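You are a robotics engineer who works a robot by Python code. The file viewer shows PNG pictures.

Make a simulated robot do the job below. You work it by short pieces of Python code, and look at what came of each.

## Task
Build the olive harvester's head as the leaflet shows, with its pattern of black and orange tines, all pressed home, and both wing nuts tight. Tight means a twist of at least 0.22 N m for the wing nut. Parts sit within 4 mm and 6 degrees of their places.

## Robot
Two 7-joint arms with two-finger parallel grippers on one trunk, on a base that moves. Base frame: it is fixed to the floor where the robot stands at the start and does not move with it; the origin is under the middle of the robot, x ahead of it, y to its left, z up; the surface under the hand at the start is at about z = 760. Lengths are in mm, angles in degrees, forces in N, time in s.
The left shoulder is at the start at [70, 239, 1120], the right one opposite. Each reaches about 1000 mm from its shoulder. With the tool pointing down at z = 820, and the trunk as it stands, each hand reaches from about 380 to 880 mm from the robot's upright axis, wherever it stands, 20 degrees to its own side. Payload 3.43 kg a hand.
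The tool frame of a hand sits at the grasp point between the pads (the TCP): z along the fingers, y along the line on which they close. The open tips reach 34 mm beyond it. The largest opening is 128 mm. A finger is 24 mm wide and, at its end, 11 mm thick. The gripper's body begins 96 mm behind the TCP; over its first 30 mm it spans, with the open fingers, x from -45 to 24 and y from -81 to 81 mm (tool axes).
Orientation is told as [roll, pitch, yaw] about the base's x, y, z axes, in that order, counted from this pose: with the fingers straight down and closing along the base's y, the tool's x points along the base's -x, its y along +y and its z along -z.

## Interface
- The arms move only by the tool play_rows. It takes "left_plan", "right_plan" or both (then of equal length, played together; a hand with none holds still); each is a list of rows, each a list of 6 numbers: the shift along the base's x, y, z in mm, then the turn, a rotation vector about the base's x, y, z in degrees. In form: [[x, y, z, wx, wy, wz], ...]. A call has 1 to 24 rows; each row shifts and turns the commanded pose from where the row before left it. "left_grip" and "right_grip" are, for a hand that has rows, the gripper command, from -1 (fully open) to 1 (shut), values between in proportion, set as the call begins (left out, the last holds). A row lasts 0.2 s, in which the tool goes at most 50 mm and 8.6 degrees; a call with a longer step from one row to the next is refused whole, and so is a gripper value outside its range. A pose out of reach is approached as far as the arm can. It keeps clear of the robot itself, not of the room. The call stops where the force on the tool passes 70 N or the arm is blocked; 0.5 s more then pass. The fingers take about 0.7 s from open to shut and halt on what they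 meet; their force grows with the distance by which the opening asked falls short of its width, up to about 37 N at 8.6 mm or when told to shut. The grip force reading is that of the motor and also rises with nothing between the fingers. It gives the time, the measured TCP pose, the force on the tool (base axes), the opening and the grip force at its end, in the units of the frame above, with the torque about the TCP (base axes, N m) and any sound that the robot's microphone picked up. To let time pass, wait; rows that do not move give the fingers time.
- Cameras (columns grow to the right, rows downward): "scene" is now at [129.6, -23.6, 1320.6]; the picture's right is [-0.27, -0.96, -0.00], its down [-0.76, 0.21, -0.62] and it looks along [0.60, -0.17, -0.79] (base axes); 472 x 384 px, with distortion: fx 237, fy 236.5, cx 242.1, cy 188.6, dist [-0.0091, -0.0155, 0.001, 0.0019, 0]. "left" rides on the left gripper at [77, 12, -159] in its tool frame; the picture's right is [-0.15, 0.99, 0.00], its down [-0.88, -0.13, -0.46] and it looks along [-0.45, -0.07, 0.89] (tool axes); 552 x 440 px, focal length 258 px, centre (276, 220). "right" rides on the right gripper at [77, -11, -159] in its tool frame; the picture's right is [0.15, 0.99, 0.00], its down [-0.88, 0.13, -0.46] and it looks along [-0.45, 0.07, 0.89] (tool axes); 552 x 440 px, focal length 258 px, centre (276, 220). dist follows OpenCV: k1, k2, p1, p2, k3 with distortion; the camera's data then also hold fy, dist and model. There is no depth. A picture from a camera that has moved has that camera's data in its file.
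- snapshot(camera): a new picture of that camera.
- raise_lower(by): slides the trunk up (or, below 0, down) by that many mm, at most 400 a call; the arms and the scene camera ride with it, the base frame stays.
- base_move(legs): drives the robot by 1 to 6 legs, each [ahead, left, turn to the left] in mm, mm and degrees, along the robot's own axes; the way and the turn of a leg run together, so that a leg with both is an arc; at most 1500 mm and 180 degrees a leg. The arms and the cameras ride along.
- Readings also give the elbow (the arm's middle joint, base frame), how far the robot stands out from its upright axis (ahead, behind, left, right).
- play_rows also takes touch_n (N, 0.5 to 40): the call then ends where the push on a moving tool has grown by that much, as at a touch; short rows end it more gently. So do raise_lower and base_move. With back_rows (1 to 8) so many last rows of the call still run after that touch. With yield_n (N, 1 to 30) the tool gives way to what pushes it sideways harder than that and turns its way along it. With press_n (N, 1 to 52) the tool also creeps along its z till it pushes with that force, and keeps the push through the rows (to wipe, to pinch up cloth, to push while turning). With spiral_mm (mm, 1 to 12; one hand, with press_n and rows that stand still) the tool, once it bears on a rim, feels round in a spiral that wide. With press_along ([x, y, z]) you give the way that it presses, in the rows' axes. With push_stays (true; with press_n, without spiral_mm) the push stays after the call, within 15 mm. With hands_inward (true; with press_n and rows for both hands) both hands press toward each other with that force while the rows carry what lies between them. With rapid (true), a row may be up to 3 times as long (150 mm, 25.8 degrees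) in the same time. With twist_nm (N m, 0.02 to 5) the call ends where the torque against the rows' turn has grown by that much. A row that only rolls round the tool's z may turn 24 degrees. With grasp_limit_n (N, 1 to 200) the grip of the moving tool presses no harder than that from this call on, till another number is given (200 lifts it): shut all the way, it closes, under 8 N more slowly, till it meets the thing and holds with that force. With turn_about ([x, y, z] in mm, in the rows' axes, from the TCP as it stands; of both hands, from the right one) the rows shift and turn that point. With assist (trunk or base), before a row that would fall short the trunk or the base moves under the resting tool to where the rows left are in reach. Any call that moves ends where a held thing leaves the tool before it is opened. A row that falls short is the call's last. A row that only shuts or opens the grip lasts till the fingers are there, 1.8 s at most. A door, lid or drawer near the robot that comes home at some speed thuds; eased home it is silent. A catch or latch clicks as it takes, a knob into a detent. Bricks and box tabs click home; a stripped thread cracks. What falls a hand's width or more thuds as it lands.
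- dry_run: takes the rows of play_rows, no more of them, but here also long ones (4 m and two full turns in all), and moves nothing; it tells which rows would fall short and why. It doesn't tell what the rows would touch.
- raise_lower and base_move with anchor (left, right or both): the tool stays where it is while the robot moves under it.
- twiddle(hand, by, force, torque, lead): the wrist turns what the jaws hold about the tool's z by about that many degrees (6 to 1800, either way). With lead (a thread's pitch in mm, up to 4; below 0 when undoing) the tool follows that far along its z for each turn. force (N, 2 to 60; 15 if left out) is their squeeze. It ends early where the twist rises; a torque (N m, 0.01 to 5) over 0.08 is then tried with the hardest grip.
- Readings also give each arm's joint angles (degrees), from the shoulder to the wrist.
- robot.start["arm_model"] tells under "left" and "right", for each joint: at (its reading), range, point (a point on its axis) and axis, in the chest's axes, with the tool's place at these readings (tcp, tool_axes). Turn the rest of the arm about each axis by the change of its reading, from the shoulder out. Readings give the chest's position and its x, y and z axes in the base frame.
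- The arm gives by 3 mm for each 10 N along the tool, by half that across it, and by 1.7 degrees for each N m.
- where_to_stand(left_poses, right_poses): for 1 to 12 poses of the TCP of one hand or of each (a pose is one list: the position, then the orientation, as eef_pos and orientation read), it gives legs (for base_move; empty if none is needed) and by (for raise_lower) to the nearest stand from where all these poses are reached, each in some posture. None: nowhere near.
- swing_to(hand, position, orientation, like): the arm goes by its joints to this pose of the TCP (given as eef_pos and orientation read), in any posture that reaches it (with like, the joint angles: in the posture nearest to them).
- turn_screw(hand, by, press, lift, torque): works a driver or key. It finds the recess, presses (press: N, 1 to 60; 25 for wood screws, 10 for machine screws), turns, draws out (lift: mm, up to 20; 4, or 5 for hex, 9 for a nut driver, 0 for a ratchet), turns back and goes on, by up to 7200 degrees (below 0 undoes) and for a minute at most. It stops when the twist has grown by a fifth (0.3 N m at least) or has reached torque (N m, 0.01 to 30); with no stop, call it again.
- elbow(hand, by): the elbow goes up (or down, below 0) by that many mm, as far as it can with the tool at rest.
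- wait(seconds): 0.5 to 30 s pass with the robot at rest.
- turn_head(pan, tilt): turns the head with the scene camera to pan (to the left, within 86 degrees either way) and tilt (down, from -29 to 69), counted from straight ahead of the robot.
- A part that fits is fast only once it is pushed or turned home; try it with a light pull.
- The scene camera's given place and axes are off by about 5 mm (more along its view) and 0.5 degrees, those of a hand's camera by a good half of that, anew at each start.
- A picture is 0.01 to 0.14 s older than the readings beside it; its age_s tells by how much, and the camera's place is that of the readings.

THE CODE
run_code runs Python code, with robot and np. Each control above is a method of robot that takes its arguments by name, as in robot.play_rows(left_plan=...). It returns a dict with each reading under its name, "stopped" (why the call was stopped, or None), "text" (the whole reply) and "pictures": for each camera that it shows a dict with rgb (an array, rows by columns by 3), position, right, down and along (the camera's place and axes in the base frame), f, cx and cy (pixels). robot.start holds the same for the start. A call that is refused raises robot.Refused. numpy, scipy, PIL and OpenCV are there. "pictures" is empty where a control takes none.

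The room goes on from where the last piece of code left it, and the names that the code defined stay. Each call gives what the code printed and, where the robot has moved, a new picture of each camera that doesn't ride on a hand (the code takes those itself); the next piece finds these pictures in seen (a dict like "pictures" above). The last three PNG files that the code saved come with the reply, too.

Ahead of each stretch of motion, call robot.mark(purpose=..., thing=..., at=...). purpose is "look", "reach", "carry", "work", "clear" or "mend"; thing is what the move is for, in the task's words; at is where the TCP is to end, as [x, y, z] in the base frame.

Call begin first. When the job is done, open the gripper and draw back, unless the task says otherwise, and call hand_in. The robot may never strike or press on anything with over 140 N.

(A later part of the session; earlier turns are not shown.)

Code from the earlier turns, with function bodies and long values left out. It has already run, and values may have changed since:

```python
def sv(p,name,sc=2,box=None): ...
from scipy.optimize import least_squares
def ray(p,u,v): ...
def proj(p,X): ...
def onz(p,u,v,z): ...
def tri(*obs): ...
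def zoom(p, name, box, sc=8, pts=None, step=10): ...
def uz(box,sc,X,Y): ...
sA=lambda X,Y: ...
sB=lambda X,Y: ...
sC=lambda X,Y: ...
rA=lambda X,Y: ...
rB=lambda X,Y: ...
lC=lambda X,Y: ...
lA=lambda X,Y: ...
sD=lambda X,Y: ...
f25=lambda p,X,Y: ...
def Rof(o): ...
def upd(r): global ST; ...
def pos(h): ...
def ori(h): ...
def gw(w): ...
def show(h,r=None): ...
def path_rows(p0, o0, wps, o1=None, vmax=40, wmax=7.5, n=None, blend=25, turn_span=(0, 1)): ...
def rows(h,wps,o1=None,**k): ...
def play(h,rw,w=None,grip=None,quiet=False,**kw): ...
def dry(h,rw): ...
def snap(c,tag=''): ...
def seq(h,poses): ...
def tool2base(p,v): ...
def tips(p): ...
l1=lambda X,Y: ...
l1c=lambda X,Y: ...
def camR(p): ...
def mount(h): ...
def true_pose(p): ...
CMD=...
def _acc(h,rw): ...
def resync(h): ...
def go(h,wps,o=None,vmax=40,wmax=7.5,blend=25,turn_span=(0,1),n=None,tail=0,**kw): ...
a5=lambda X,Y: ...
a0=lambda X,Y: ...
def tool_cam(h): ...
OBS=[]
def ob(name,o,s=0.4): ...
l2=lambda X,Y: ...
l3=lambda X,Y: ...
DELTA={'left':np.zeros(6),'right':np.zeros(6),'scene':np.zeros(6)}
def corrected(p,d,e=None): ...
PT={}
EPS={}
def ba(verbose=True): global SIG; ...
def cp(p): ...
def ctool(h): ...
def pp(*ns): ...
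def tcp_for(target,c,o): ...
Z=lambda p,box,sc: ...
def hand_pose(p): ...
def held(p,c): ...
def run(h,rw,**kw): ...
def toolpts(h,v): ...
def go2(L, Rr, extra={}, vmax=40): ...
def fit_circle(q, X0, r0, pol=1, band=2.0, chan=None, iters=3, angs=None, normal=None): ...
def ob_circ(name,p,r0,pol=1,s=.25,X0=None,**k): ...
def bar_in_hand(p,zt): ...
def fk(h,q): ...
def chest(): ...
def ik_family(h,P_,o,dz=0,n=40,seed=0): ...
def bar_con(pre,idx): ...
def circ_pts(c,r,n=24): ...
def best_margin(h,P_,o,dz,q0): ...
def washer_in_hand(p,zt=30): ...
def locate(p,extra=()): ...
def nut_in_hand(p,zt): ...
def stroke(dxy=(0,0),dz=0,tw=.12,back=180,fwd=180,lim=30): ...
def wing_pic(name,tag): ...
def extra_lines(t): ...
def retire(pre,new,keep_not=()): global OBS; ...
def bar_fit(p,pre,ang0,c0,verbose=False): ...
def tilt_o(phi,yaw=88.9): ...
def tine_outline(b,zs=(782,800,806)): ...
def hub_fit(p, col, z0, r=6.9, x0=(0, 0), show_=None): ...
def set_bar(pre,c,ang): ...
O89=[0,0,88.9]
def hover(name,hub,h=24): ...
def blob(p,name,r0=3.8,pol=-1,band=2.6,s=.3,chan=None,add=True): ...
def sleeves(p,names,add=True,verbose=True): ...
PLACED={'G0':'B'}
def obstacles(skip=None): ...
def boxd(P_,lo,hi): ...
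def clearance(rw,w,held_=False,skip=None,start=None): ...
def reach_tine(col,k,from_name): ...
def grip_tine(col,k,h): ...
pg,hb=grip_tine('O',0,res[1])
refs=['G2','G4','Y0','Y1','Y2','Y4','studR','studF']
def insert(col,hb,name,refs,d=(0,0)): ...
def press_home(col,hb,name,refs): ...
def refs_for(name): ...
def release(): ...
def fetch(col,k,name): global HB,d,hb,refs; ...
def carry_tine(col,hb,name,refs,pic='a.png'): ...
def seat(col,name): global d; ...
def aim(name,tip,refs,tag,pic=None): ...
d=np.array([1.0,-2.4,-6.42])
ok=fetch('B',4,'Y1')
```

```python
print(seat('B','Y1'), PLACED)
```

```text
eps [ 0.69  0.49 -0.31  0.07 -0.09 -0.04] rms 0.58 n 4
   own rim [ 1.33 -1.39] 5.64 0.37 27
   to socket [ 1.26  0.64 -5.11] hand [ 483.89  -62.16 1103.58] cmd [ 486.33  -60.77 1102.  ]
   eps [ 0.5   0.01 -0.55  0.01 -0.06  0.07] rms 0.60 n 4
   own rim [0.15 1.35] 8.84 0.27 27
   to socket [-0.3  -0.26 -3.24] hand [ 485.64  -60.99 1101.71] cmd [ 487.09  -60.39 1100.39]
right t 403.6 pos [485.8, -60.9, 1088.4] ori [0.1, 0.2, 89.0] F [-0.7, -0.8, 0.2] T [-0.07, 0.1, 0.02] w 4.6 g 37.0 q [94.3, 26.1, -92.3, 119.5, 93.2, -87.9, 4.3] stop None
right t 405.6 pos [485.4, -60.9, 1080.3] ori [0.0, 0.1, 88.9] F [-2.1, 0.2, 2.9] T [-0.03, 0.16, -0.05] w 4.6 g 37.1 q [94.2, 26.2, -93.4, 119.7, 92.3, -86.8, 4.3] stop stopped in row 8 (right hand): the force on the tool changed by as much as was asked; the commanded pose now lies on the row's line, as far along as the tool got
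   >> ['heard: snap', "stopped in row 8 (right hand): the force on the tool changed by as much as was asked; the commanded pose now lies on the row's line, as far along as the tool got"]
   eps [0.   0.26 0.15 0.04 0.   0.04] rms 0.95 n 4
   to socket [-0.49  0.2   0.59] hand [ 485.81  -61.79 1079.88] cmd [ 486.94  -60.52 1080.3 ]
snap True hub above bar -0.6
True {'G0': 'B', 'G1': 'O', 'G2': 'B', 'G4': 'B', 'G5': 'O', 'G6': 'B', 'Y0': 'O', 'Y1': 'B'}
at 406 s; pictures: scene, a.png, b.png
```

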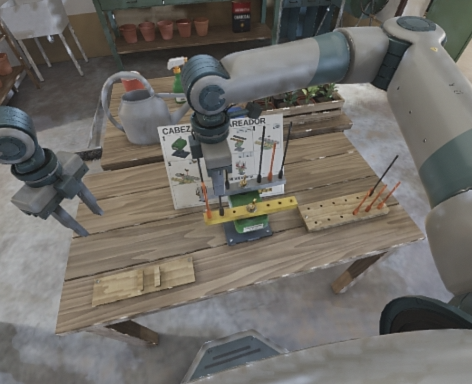

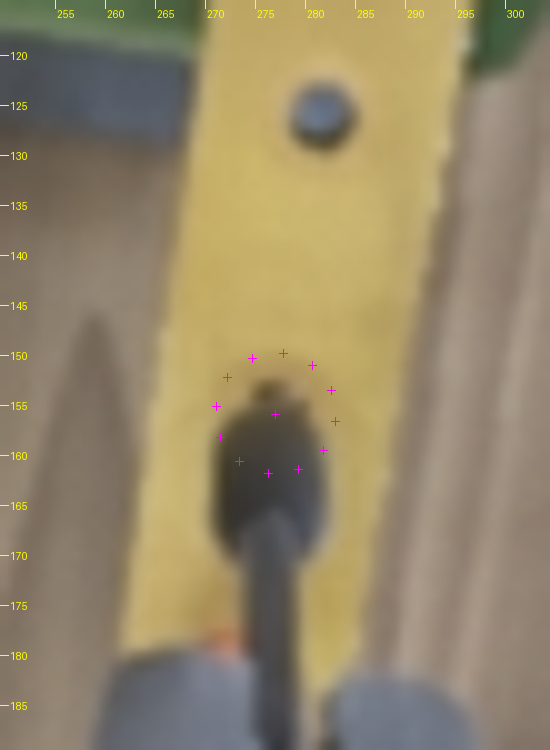

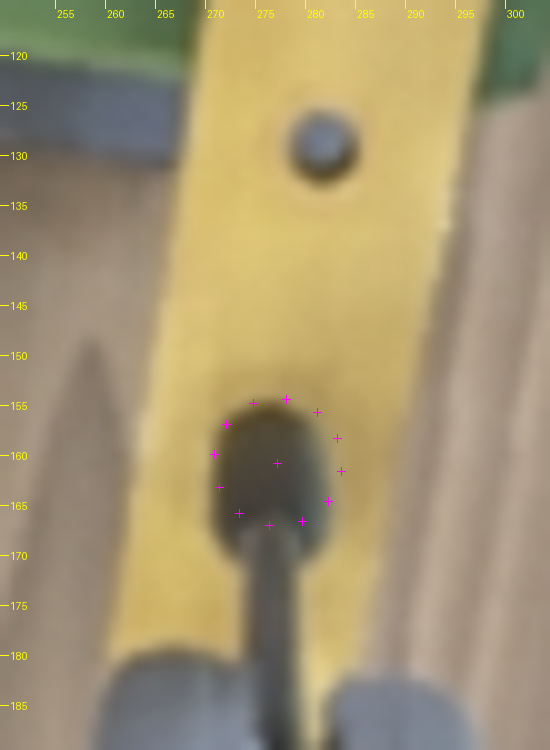

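```python
p=snap('right','Y1 chk'); sleeves(p,refs,verbose=True); locate(p)
zoom(p,'a.png',(220,0,380,200),5,step=10,pts=proj(cp(p),np.array([PT[n] for n in ['Y2','Y4','Y5','Y6','studF','studR']])))
```

```text
    Y2 ok [ 0.56 -0.83] 3.91 0.11 48
    Y4 ok [-0.62 -0.4 ] 3.85 0.06 48
    studR ok [-0.   -0.48] 3.09 0.11 48
    studF ok [ 0.02 -0.51] 3.05 0.1 48
   eps [-0.    0.26  0.16  0.04  0.    0.04] rms 0.96 n 4
at 406 s; pictures: a.png
```

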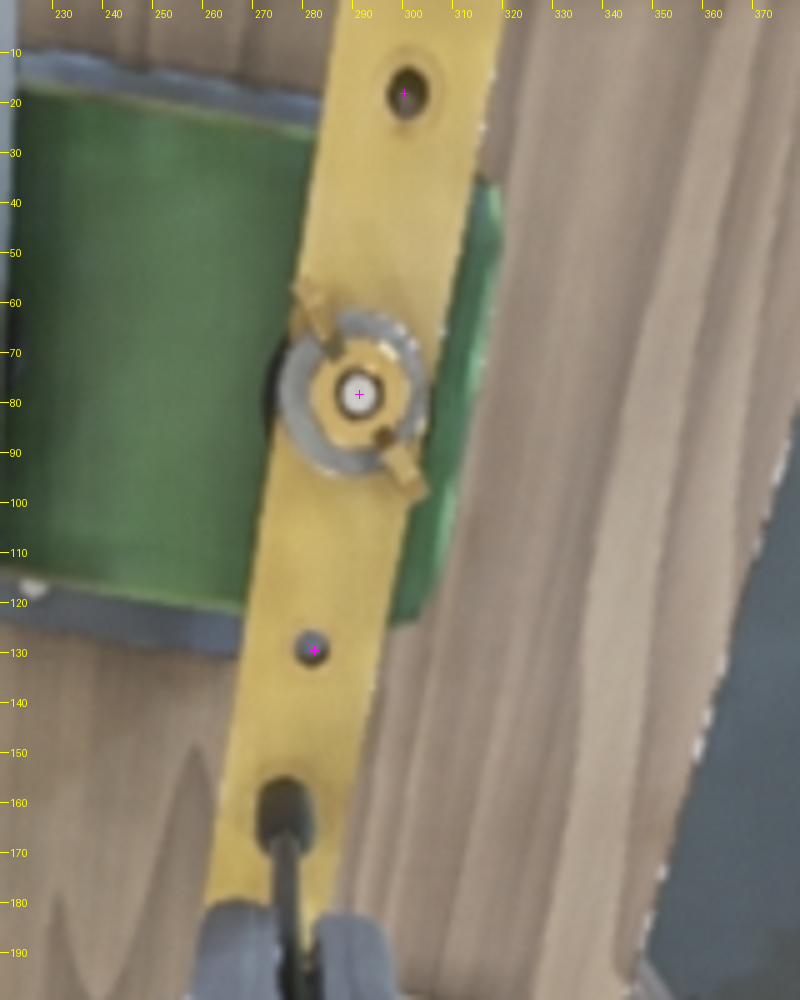

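```python
YOFF={'Y0':120,'Y1':85,'Y2':50,'Y4':-50,'Y5':-85,'Y6':-120}
YC=(PT['Y2']+PT['Y4'])/2
def setY(a):
    global YA
    YA=a
    for n,s_ in YOFF.items(): PT[n]=np.r_[YC[:2]+s_*np.array([-np.sin(np.radians(a)),np.cos(np.radians(a))]),PT[n][2]]
YA=np.degrees(np.arctan2(-(PT['Y0']-PT['Y6'])[0],(PT['Y0']-PT['Y6'])[1])); print(YA,YC)
def fitY(p,upd=True):
    o=[(x[0],np.array(x[2:4]),x[4]) for x in OBS if x[1] is p and x[0] in PT]
    def P(n,a): return np.r_[YC[:2]+YOFF[n]*np.array([-np.sin(np.radians(a)),np.cos(np.radians(a))]),PT[n][2]] if n in YOFF else PT[n]
    def f(v):
        q=corrected(p,DELTA[p['cam']],v[:6]); return np.r_[np.concatenate([(proj(q,P(n,v[6]))-uv)/s for n,uv,s in o]),v[:6]/[.6,.6,.6,.1,.1,.1],(v[6]-YA)/1.0]
    s=least_squares(f,np.r_[np.zeros(6),YA]); print('   yellow bar %.2f (was %.2f) rms %.2f'%(s.x[6],YA,np.sqrt(np.mean(s.fun**2))),[x[0] for x in o])
    if upd: setY(s.x[6]); EPS[id(p)]=s.x[:6]
    return s.x[6]
fitY(p)
def aim(name,tip,refs,tag,pic=None):
    p=snap('right',tag); sleeves(p,refs,verbose=False); locate(p)
    if any(x[1] is p and x[0] in YOFF for x in OBS): fitY(p)
    d=PT[name]-held(p,tip)
    print('   to socket',d,'hand',hand_pose(p)[0],'cmd',CMD['right'][0])
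    if pic: zoom(p,pic,(250,115,305,190),10,step=5,pts=proj(cp(p),np.r_[[PT[name]],circ_pts(PT[name],3.9,8),circ_pts(PT[name],7.45,12)]))
    return p,d
ok=fetch('O',3,'Y2'); print(ok, refs)
```

```text
-1.6255383320552361 [ 482.4  -147.34  940.72]
   yellow bar -2.30 (was -1.63) rms 0.42 ['Y2', 'Y4', 'studR', 'studF']
clearance (np.float64(10.4), 'finger+', 0, array([ 487.,  -76., 1080.]))
15 rows: every row is in reach
right t 410.5 pos [459.5, -529.9, 923.7] ori [0.1, 0.0, 88.9] F [-0.2, -1.1, -0.6] T [0.03, 0.02, -0.01] w 30.0 g 0.1 q [75.1, 80.5, -97.7, 108.3, 80.1, -69.6, -59.2] stop None
  hub [  0.51  -0.   140.18] r 6.80 e 0.12
   tine off centre [1.46 0.1 ] hand [ 458.21 -529.37  924.18]
right t 411.5 pos [459.1, -529.6, 923.3] ori [0.1, 0.0, 88.9] F [0.3, 0.2, 0.7] T [0.02, -0.01, 0.0] w 4.6 g 37.1 q [75.1, 80.5, -97.7, 108.3, 80.1, -69.5, -59.2] stop None
  hub [  1.21   0.03 139.27] r 6.82 e 0.14
clearance (np.float64(13.9), 'tine', 11, array([ 481., -164., 1137.]))
18 rows: every row is in reach
right t 416.3 pos [484.8, -93.4, 1101.4] ori [0.1, 0.0, 88.9] F [0.4, -0.9, -0.1] T [0.02, 0.02, 0.0] w 4.6 g 37.1 q [91.9, 30.8, -87.8, 122.0, 93.0, -91.8, 2.3] stop None
   eps [-0.11 -0.55  0.59 -0.08  0.   -0.02] rms 0.65 n 4
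   yellow bar -2.39 (was -2.30) rms 0.62 ['Y4', 'Y5', 'studR', 'studF']
   to socket [ 0.5  -1.69 -3.1 ] hand [ 484.5   -93.44 1101.11] cmd [ 484.98  -95.32 1103.01]
  hub [  1.93  -0.04 139.27] r 6.60 e 0.22
True ['Y4', 'Y5', 'Y6', 'studR', 'studF']
at 416 s; pictures: scene, c.png, a.png
```

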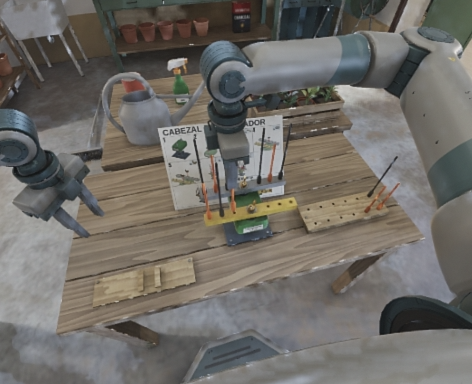

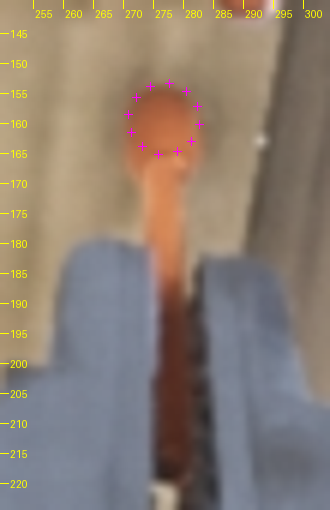

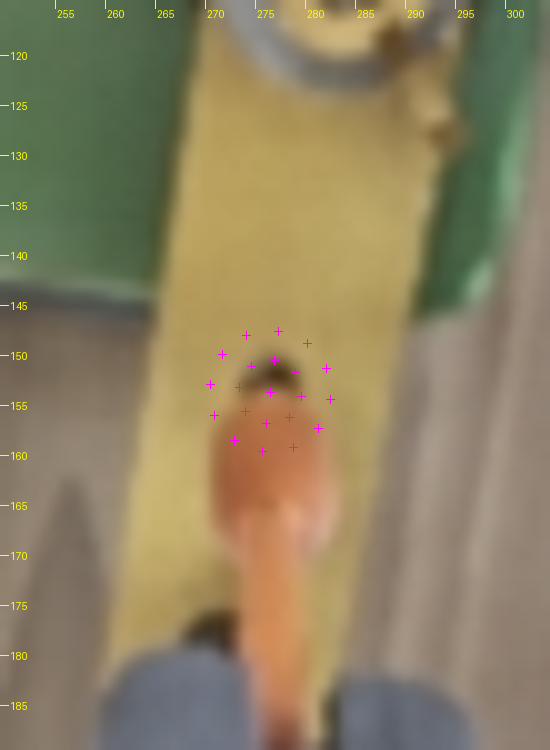

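```python
d=d*[0.4,0.75,1]
print(seat('O','Y2'), PLACED)
```

```text
eps [ 0.18  0.04 -0.18 -0.01 -0.01  0.01] rms 0.40 n 4
   yellow bar -2.42 (was -2.39) rms 0.38 ['Y4', 'Y5', 'studR', 'studF']
   to socket [ 1.01  0.02 -3.43] hand [ 483.96  -95.   1101.44] cmd [ 485.1   -96.08 1103.01]
right t 419.0 pos [485.1, -95.3, 1086.3] ori [0.1, 0.1, 88.9] F [0.2, -0.8, 0.7] T [-0.01, 0.04, -0.03] w 4.6 g 37.1 q [90.5, 31.0, -88.7, 122.1, 91.2, -91.2, 2.2] stop None
right t 421.1 pos [484.5, -95.6, 1078.9] ori [0.1, 0.0, 88.9] F [0.5, 0.4, -0.1] T [0.04, -0.09, -0.01] w 4.6 g 37.4 q [89.7, 31.2, -89.0, 122.3, 90.1, -90.8, 2.2] stop stopped in row 8 (right hand): the force on the tool changed by as much as was asked; the commanded pose now lies on the row's line, as far along as the tool got
   >> ['heard: snap', "stopped in row 8 (right hand): the force on the tool changed by as much as was asked; the commanded pose now lies on the row's line, as far along as the tool got"]
   eps [ 0.41 -0.15 -1.6  -0.02 -0.04  0.01] rms 0.84 n 4
   yellow bar -2.56 (was -2.42) rms 0.77 ['Y4', 'Y5', 'studR', 'studF']
   to socket [0.7  0.44 0.9 ] hand [ 484.37  -95.76 1079.11] cmd [ 485.6   -96.07 1078.9 ]
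snap True hub above bar -0.9
True {'G0': 'B', 'G1': 'O', 'G2': 'B', 'G4': 'B', 'G5': 'O', 'G6': 'B', 'Y0': 'O', 'Y1': 'B', 'Y2': 'O'}
at 421 s; pictures: scene, a.png, b.png
```

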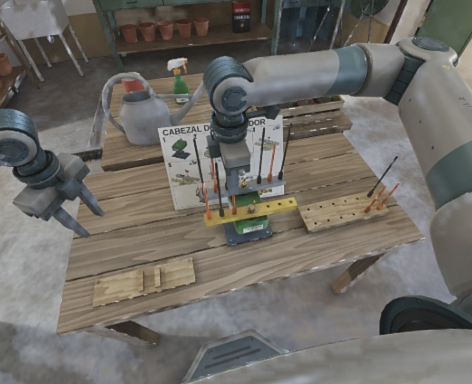

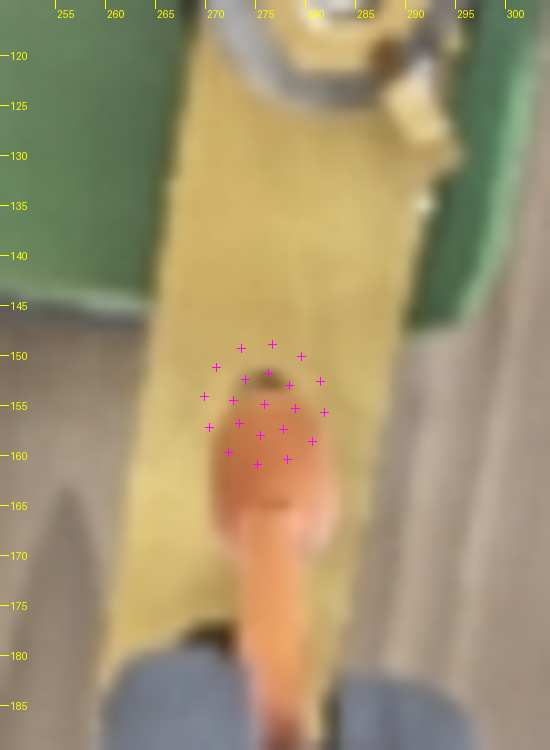

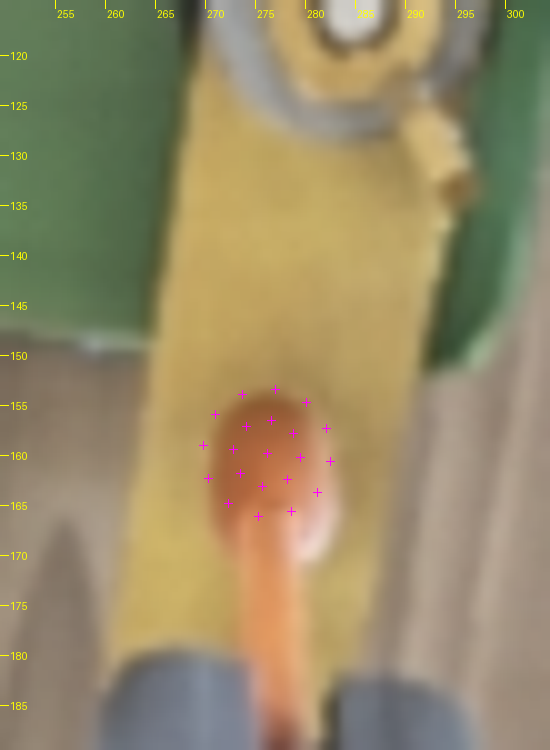

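```python
ok=fetch('O',4,'Y4'); print(ok, refs)
```

```text
clearance (np.float64(10.5), 'finger+', 0, array([ 486., -100., 1079.]))
15 rows: every row is in reach
right t 425.9 pos [459.0, -581.2, 924.6] ori [0.1, -0.2, 88.9] F [-0.1, -0.4, 0.4] T [-0.04, 0.0, -0.01] w 29.6 g 0.0 q [68.6, 82.5, -91.1, 101.5, 82.4, -68.6, -68.4] stop None
  hub [ -0.34   0.41 140.05] r 6.77 e 0.15
   tine off centre [0.61 0.51] hand [ 458.24 -581.32  924.05]
right t 427.1 pos [459.4, -581.3, 924.5] ori [0.2, -0.3, 88.9] F [-0.2, 1.0, 0.7] T [0.13, 0.15, 0.02] w 4.8 g 37.0 q [68.5, 82.3, -91.1, 101.2, 82.6, -68.7, -68.7] stop None
  hub [ -0.24   0.21 139.81] r 6.83 e 0.11
clearance (np.float64(29.2), 'tine', 10, array([ 477., -285., 1130.]))
17 rows: every row is in reach
right t 431.7 pos [479.4, -196.8, 1104.0] ori [-0.1, -0.1, 89.0] F [0.5, 0.1, -0.2] T [0.0, 0.0, 0.02] w 4.8 g 37.3 q [86.2, 45.6, -81.2, 127.2, 91.3, -96.4, -7.5] stop None
   eps [ 0.17 -0.13 -0.01 -0.02 -0.03 -0.02] rms 0.18 n 1
   to socket [ 0.75  0.87 -5.36] hand [ 479.44 -197.49 1103.88] cmd [ 480.88 -196.69 1103.52]
  hub [  0.6   -0.16 139.81] r 6.47 e 0.29
True ['Y5', 'Y6', 'studR', 'studF']
at 432 s; pictures: scene, c.png, a.png
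```

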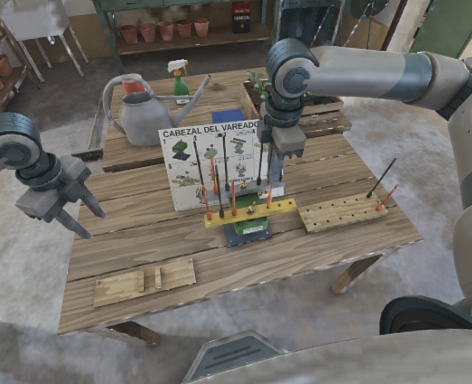

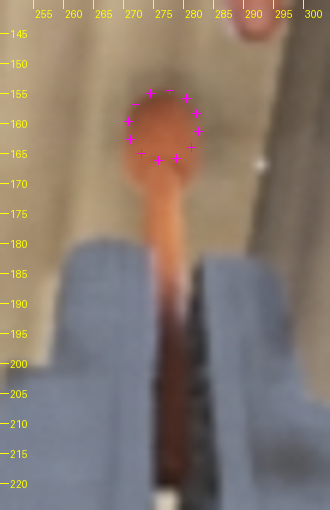

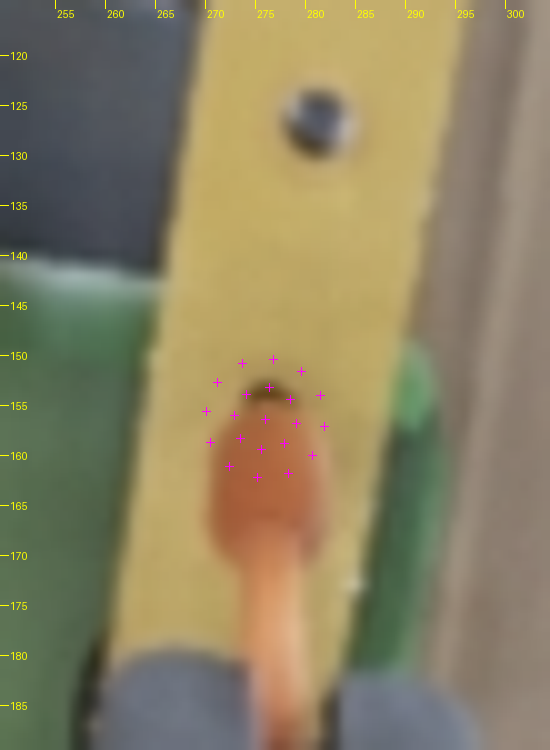

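```python
d=np.array([0.6,0.3,-5.4])
print(seat('O','Y4'), PLACED)
```

```text
right t 434.1 pos [481.2, -196.2, 1086.2] ori [0.0, -0.1, 89.0] F [0.1, -0.6, -0.1] T [-0.01, 0.07, 0.03] w 4.8 g 37.7 q [84.3, 45.6, -82.1, 127.1, 88.9, -95.4, -7.8] stop None
right t 435.9 pos [480.5, -196.8, 1078.6] ori [0.0, -0.1, 89.0] F [0.2, -0.7, -0.6] T [0.02, -0.02, 0.02] w 4.8 g 37.2 q [83.6, 45.7, -83.1, 127.2, 87.6, -94.5, -7.8] stop stopped in row 6 (right hand): the force on the tool changed by as much as was asked; the commanded pose now lies on the row's line, as far along as the tool got
   >> ['heard: snap', "stopped in row 6 (right hand): the force on the tool changed by as much as was asked; the commanded pose now lies on the row's line, as far along as the tool got"]
   eps [-0.04 -0.22 -0.47 -0.06  0.03 -0.08] rms 0.50 n 3
   yellow bar -2.50 (was -2.56) rms 0.47 ['Y5', 'Y6', 'studR']
   to socket [0.57 0.31 0.84] hand [ 480.03 -196.81 1079.68] cmd [ 481.18 -196.54 1078.6 ]
snap True hub above bar -0.8
True {'G0': 'B', 'G1': 'O', 'G2': 'B', 'G4': 'B', 'G5': 'O', 'G6': 'B', 'Y0': 'O', 'Y1': 'B', 'Y2': 'O', 'Y4': 'O'}
at 436 s; pictures: scene, b.png
```

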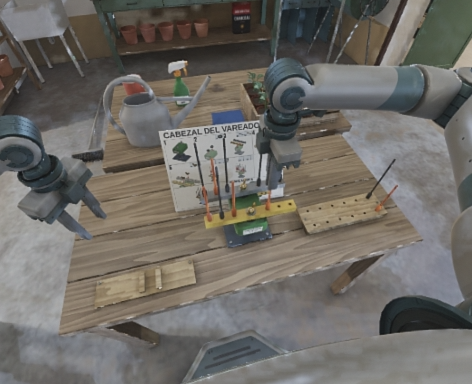

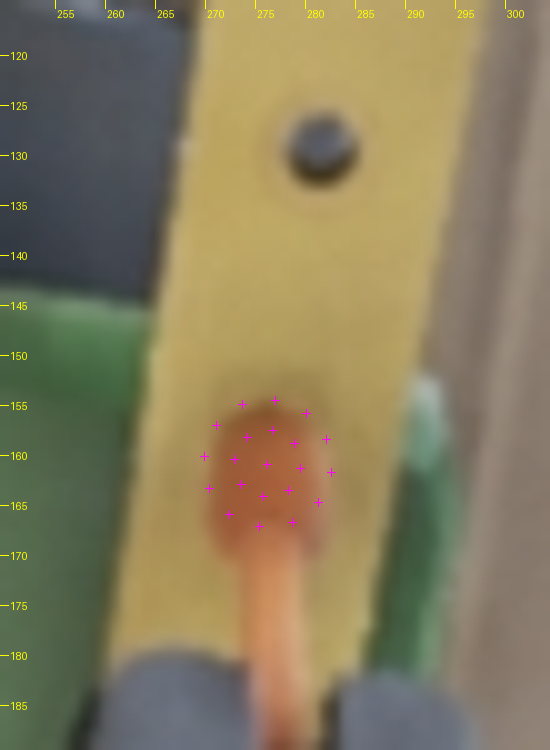

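```python
ok=fetch('B',5,'Y5'); print(ok, refs)
```

```text
clearance (np.float64(10.5), 'finger+', 0, array([ 481., -200., 1079.]))
14 rows: every row is in reach
right t 440.7 pos [519.2, -632.9, 926.7] ori [0.0, -0.2, 89.0] F [-0.2, 0.1, 0.7] T [0.01, 0.0, 0.0] w 29.8 g 0.0 q [70.0, 76.6, -87.9, 85.1, 86.8, -72.2, -80.0] stop None
  hub [  0.68   1.24 142.85] r 6.85 e 0.13
   tine off centre [0.92 1.55] hand [ 518.56 -630.77  926.85]
right t 441.8 pos [517.2, -631.8, 925.6] ori [0.0, -0.2, 89.0] F [-0.4, -0.9, 0.6] T [-0.03, -0.03, 0.01] w 4.9 g 36.5 q [69.9, 76.7, -88.0, 85.3, 86.8, -72.0, -79.9] stop None
  hub [  0.84  -0.21 141.26] r 6.78 e 0.12
clearance (np.float64(31.0), 'finger+', 0, array([ 518., -633.,  968.]))
17 rows: every row is in reach
right t 446.5 pos [477.3, -230.0, 1107.6] ori [0.0, -0.2, 88.9] F [0.8, 0.5, -0.6] T [-0.03, -0.05, -0.02] w 4.9 g 37.2 q [85.3, 50.3, -79.8, 127.9, 91.6, -96.9, -11.5] stop None
   eps [ 0.49 -0.08 -0.22 -0.03 -0.05 -0.12] rms 0.64 n 2
   yellow bar -2.40 (was -2.50) rms 0.59 ['Y6', 'studR']
   to socket [ 1.97 -1.76 -6.19] hand [ 477.12 -229.42 1106.15] cmd [ 479.22 -231.28 1104.96]
  hub [  1.    -0.45 141.26] r 6.28 e 0.41
True ['Y6', 'studR', 'studF']
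at 446 s; pictures: scene, c.png, a.png
```

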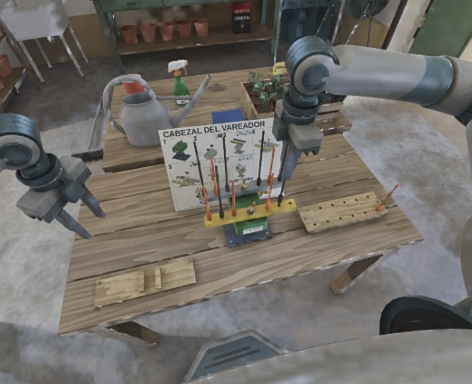

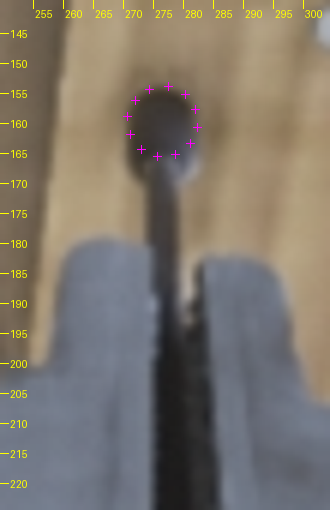

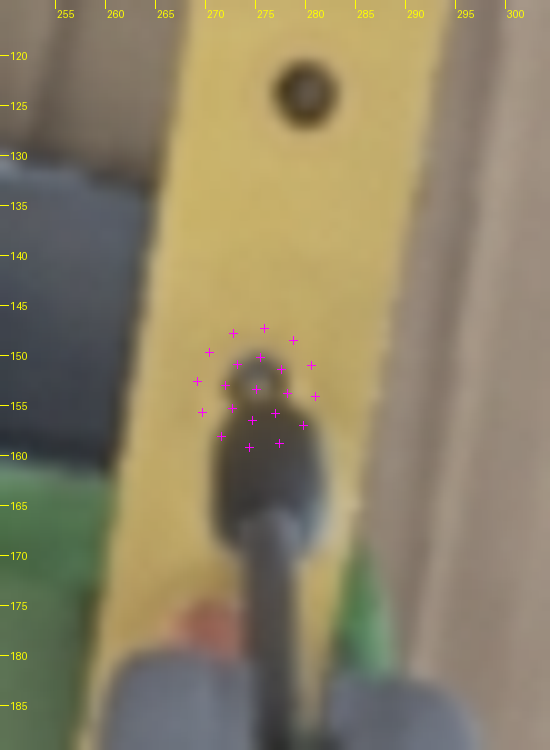

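```python
d=d*[1.1,0.8,1]
print(seat('B','Y5'), PLACED)
```

```text
eps [ 0.18 -0.22 -0.21 -0.05 -0.01 -0.07] rms 0.39 n 2
   yellow bar -2.34 (was -2.40) rms 0.35 ['Y6', 'studR']
   to socket [ 0.71 -0.37 -3.36] hand [ 478.74 -231.   1103.32] cmd [ 480.52 -232.12 1102.46]
right t 449.2 pos [480.2, -232.8, 1090.0] ori [0.2, -0.7, 89.0] F [-0.7, 1.6, 1.3] T [0.29, 0.22, 0.0] w 4.9 g 36.9 q [83.4, 51.0, -80.5, 127.3, 89.5, -95.5, -13.0] stop None
right t 451.1 pos [478.7, -231.2, 1082.1] ori [0.0, -0.2, 89.0] F [-1.2, 0.8, 2.2] T [0.12, 0.04, 0.03] w 4.9 g 37.1 q [82.7, 50.8, -80.8, 127.7, 88.3, -95.3, -12.5] stop stopped in row 7 (right hand): the force on the tool changed by as much as was asked; the commanded pose now lies on the row's line, as far along as the tool got
   >> ['heard: snap', "stopped in row 7 (right hand): the force on the tool changed by as much as was asked; the commanded pose now lies on the row's line, as far along as the tool got"]
   eps [ 0.24 -0.   -0.28 -0.03 -0.   -0.22] rms 0.95 n 2
   yellow bar -2.05 (was -2.34) rms 0.78 ['Y6', 'studR']
   to socket [ 0.26  0.49 -0.14] hand [ 479.16 -232.18 1082.1 ] cmd [ 480.87 -232.31 1082.1 ]
snap True hub above bar 0.1
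True {'G0': 'B', 'G1': 'O', 'G2': 'B', 'G4': 'B', 'G5': 'O', 'G6': 'B', 'Y0': 'O', 'Y1': 'B', 'Y2': 'O', 'Y4': 'O', 'Y5': 'B'}
at 451 s; pictures: scene, a.png, b.png
```

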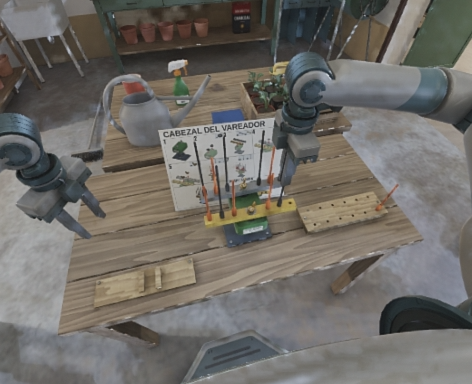

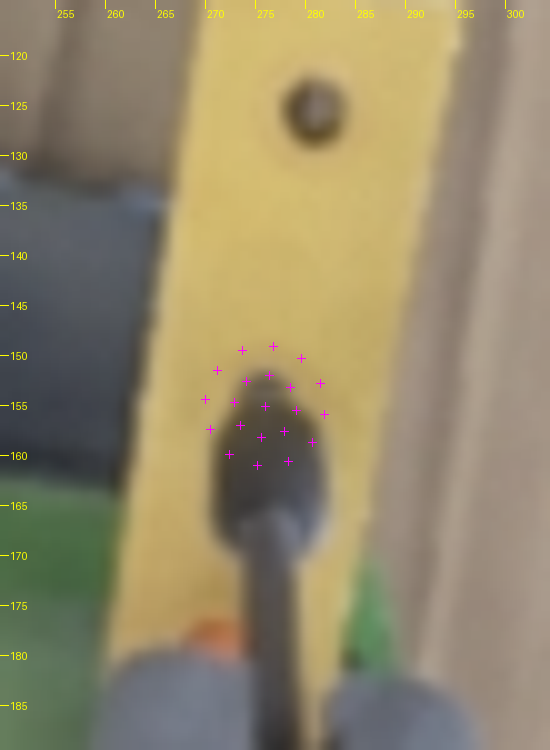

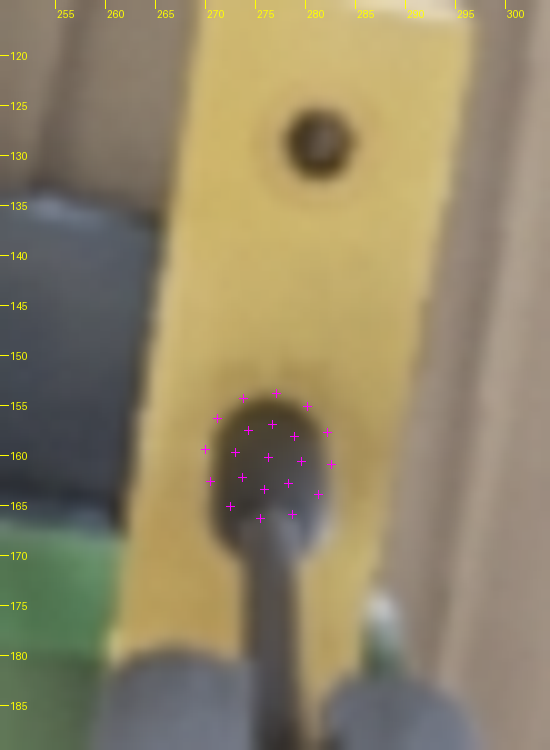

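```python
ok=fetch('O',5,'Y6'); print(ok, refs)
p=snap('right','Y6 full'); sv(p,'b.png',2)
```

```text
clearance (np.float64(10.0), 'finger+', 0, array([ 481., -248., 1082.]))
13 rows: every row is in reach
right t 455.5 pos [457.9, -629.6, 923.7] ori [-0.3, 0.1, 89.0] F [-0.4, 0.5, 0.5] T [0.0, -0.01, -0.01] w 29.9 g 0.1 q [63.0, 84.3, -83.7, 95.7, 84.9, -69.4, -76.8] stop None
  hub [  1.32   0.99 139.48] r 6.87 e 0.10
   tine off centre [2.27 1.09] hand [ 458.33 -630.49  923.48]
right t 456.2 pos [457.9, -629.7, 923.8] ori [-0.2, 0.0, 89.0] F [0.0, -0.9, -1.0] T [0.04, 0.09, 0.01] w 4.9 g 36.9 q [63.0, 84.2, -83.7, 95.5, 85.0, -69.6, -76.9] stop None
  hub [  1.65   0.08 140.1 ] r 6.79 e 0.15
clearance (np.float64(30.6), 'tine', 10, array([ 477., -289., 1132.]))
16 rows: every row is in reach
right t 460.7 pos [477.4, -263.0, 1103.0] ori [-0.3, 0.1, 89.0] F [0.5, 1.5, -1.1] T [0.03, -0.01, -0.04] w 4.9 g 37.8 q [85.5, 55.0, -78.0, 127.8, 92.6, -98.1, -16.3] stop None
   eps [0. 0. 0. 0. 0. 0.] rms 0.00 n 0
   to socket [-0.06  0.32 -5.15] hand [ 477.83 -264.62 1103.93] cmd [ 478.72 -264.77 1103.79]
  hub [  1.8   -0.14 140.1 ] r 6.42 e 0.31
True ['studR', 'studF']
at 461 s; pictures: scene, c.png, a.png, b.png
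```

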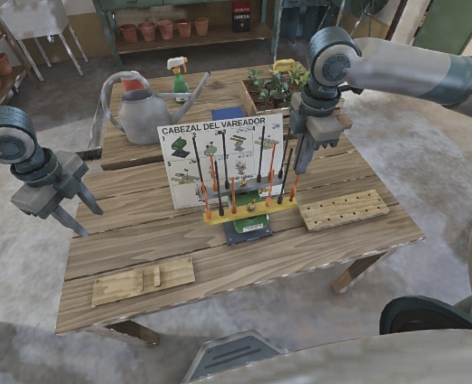

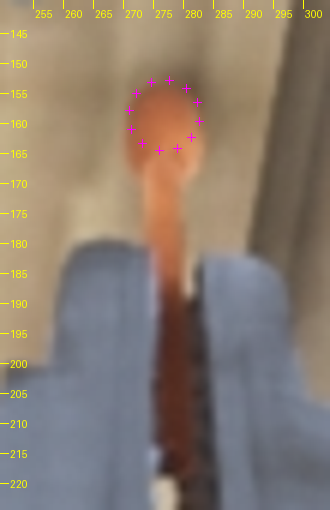

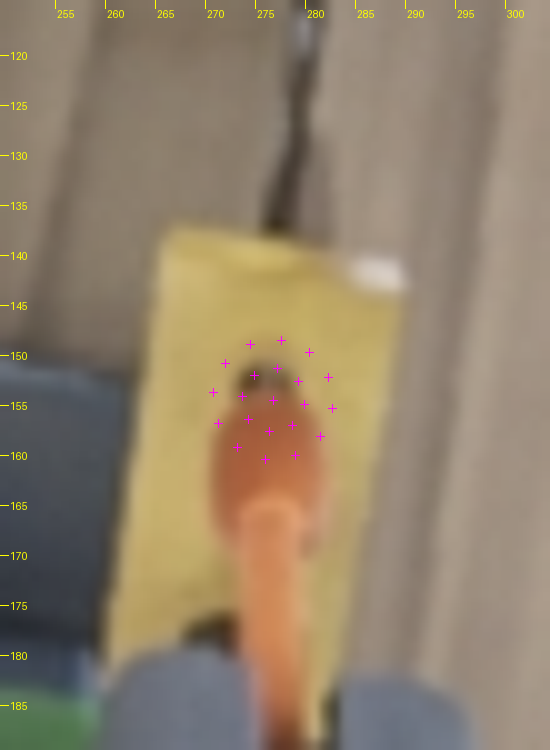

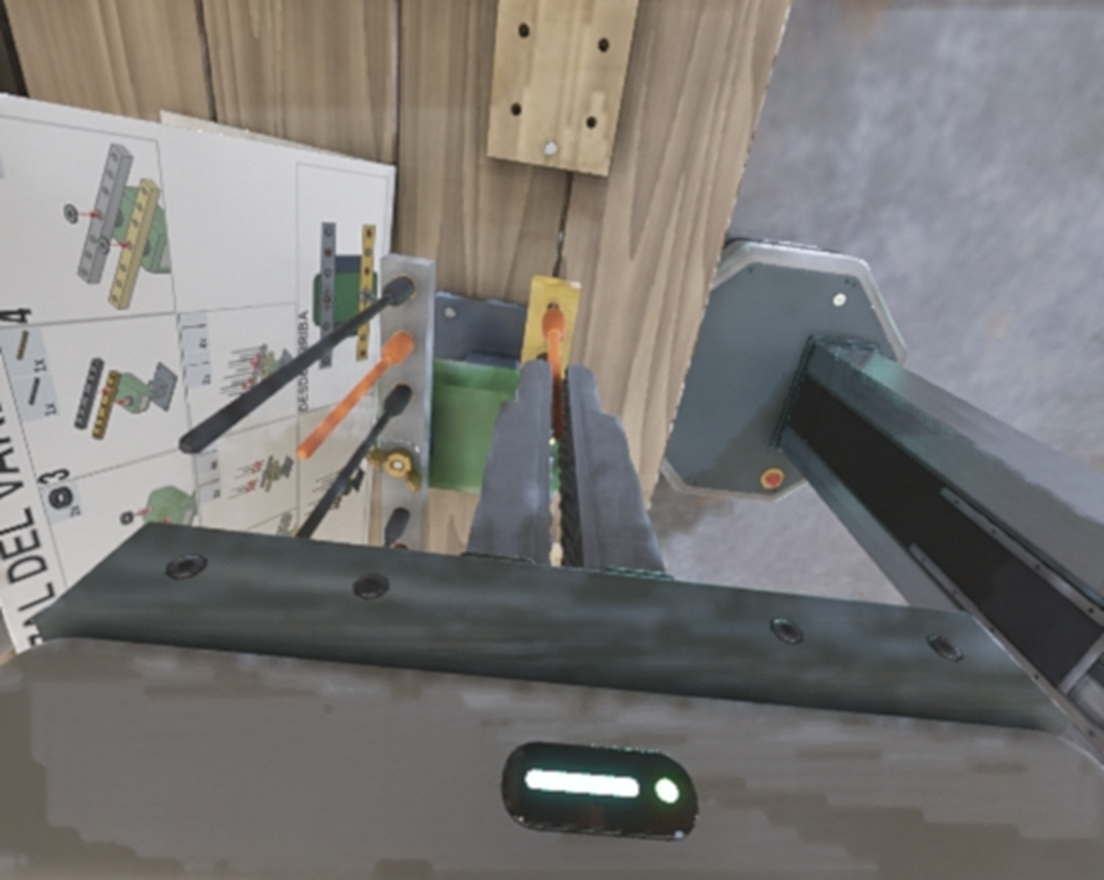

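```python
print(insert('O',hb,'Y6',['studR'],(0.6,-0.1)), PLACED)
p=snap('right','Y6 seated full'); sleeves(p,['studR'],verbose=True)
zoom(p,'a.png',(170,110,330,290),5,step=10,pts=proj(cp(p),np.array([PT[n] for n in ['Y6','G6','G5','G4','studR','pFR']])))
```

```text
right t 462.7 pos [479.4, -266.0, 1088.0] ori [-0.2, 0.2, 89.0] F [-0.3, 0.2, 0.0] T [-0.05, 0.0, 0.05] w 4.9 g 36.9 q [83.8, 55.1, -78.8, 127.7, 90.6, -97.1, -16.7] stop None
right t 464.7 pos [478.4, -265.6, 1079.3] ori [-0.2, 0.2, 89.0] F [0.0, -0.9, 1.5] T [-0.06, 0.01, 0.02] w 4.9 g 37.5 q [82.9, 55.1, -79.0, 127.6, 89.6, -96.7, -16.9] stop stopped in row 8 (right hand): the force on the tool changed by as much as was asked; the commanded pose now lies on the row's line, as far along as the tool got
   >> ['heard: snap', "stopped in row 8 (right hand): the force on the tool changed by as much as was asked; the commanded pose now lies on the row's line, as far along as the tool got"]
   eps [-0.39  0.03 -0.09 -0.    0.06  0.04] rms 0.35 n 1
   to socket [-0.75  1.3   1.06] hand [ 478.95 -265.57 1079.72] cmd [ 479.32 -264.87 1079.3 ]
snap True hub above bar -1.1
True {'G0': 'B', 'G1': 'O', 'G2': 'B', 'G4': 'B', 'G5': 'O', 'G6': 'B', 'Y0': 'O', 'Y1': 'B', 'Y2': 'O', 'Y4': 'O', 'Y5': 'B', 'Y6': 'O'}
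    studR ok [0.88 0.05] 2.72 0.17 48
at 465 s; pictures: scene, b.png, a.png
```

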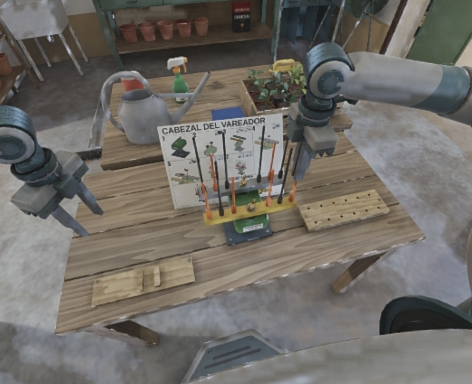

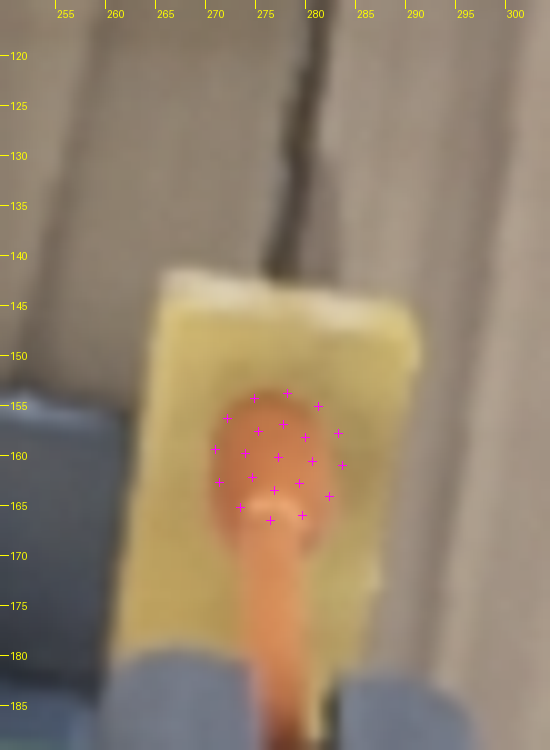

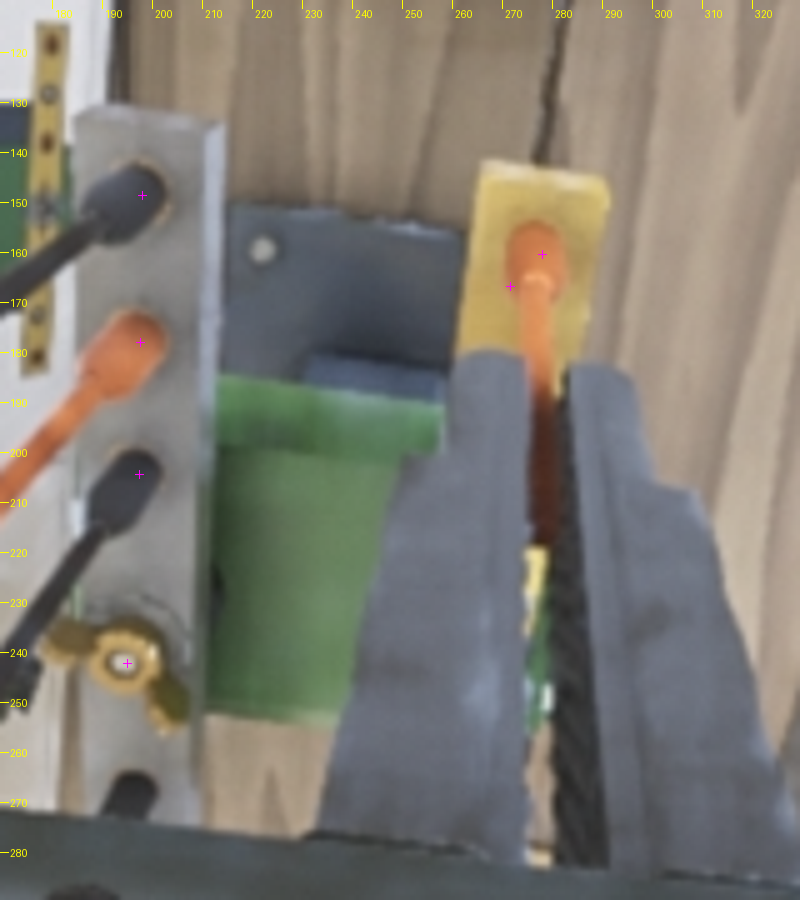

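```python
p0=CMD['right'][0].copy()
robot.mark(purpose='clear',thing='orange tine',at=[480,-430,1120])
run('right',[[0]*6],w=30,quiet=True)
rw=path_rows(*CMD['right'],[[p0[0]-1.2,p0[1]-70,p0[2]+2],[480,-430,1120]],O89,vmax=40,blend=22)
c=clearance(rw,30); print(c, dry('right',rw)['text'])
if c[0]>5:
    run('right',rw[:3],w=30,quiet=True) if False else None
    r=run('right',rw,w=30)
ps=snap('scene','final'); zoom(ps,'a.png',(170,115,330,260),7,step=10)
pr=snap('right','final'); sv(pr,'b.png',2)
pl=snap('left','final'); sv(pl,'c.png',2)
```

```text
6 rows: every row is in reach
(np.float64(10.3), 'finger+', 0, array([ 479., -281., 1080.])) every row is in reach
right t 467.5 pos [479.9, -430.0, 1120.1] ori [0.0, 0.0, 88.9] F [0.1, 0.1, 0.1] T [0.0, 0.03, -0.02] w 29.5 g 0.1 q [83.8, 73.8, -73.9, 119.4, 93.2, -99.6, -43.4] stop None
at 468 s; pictures: scene, a.png, b.png, c.png
```

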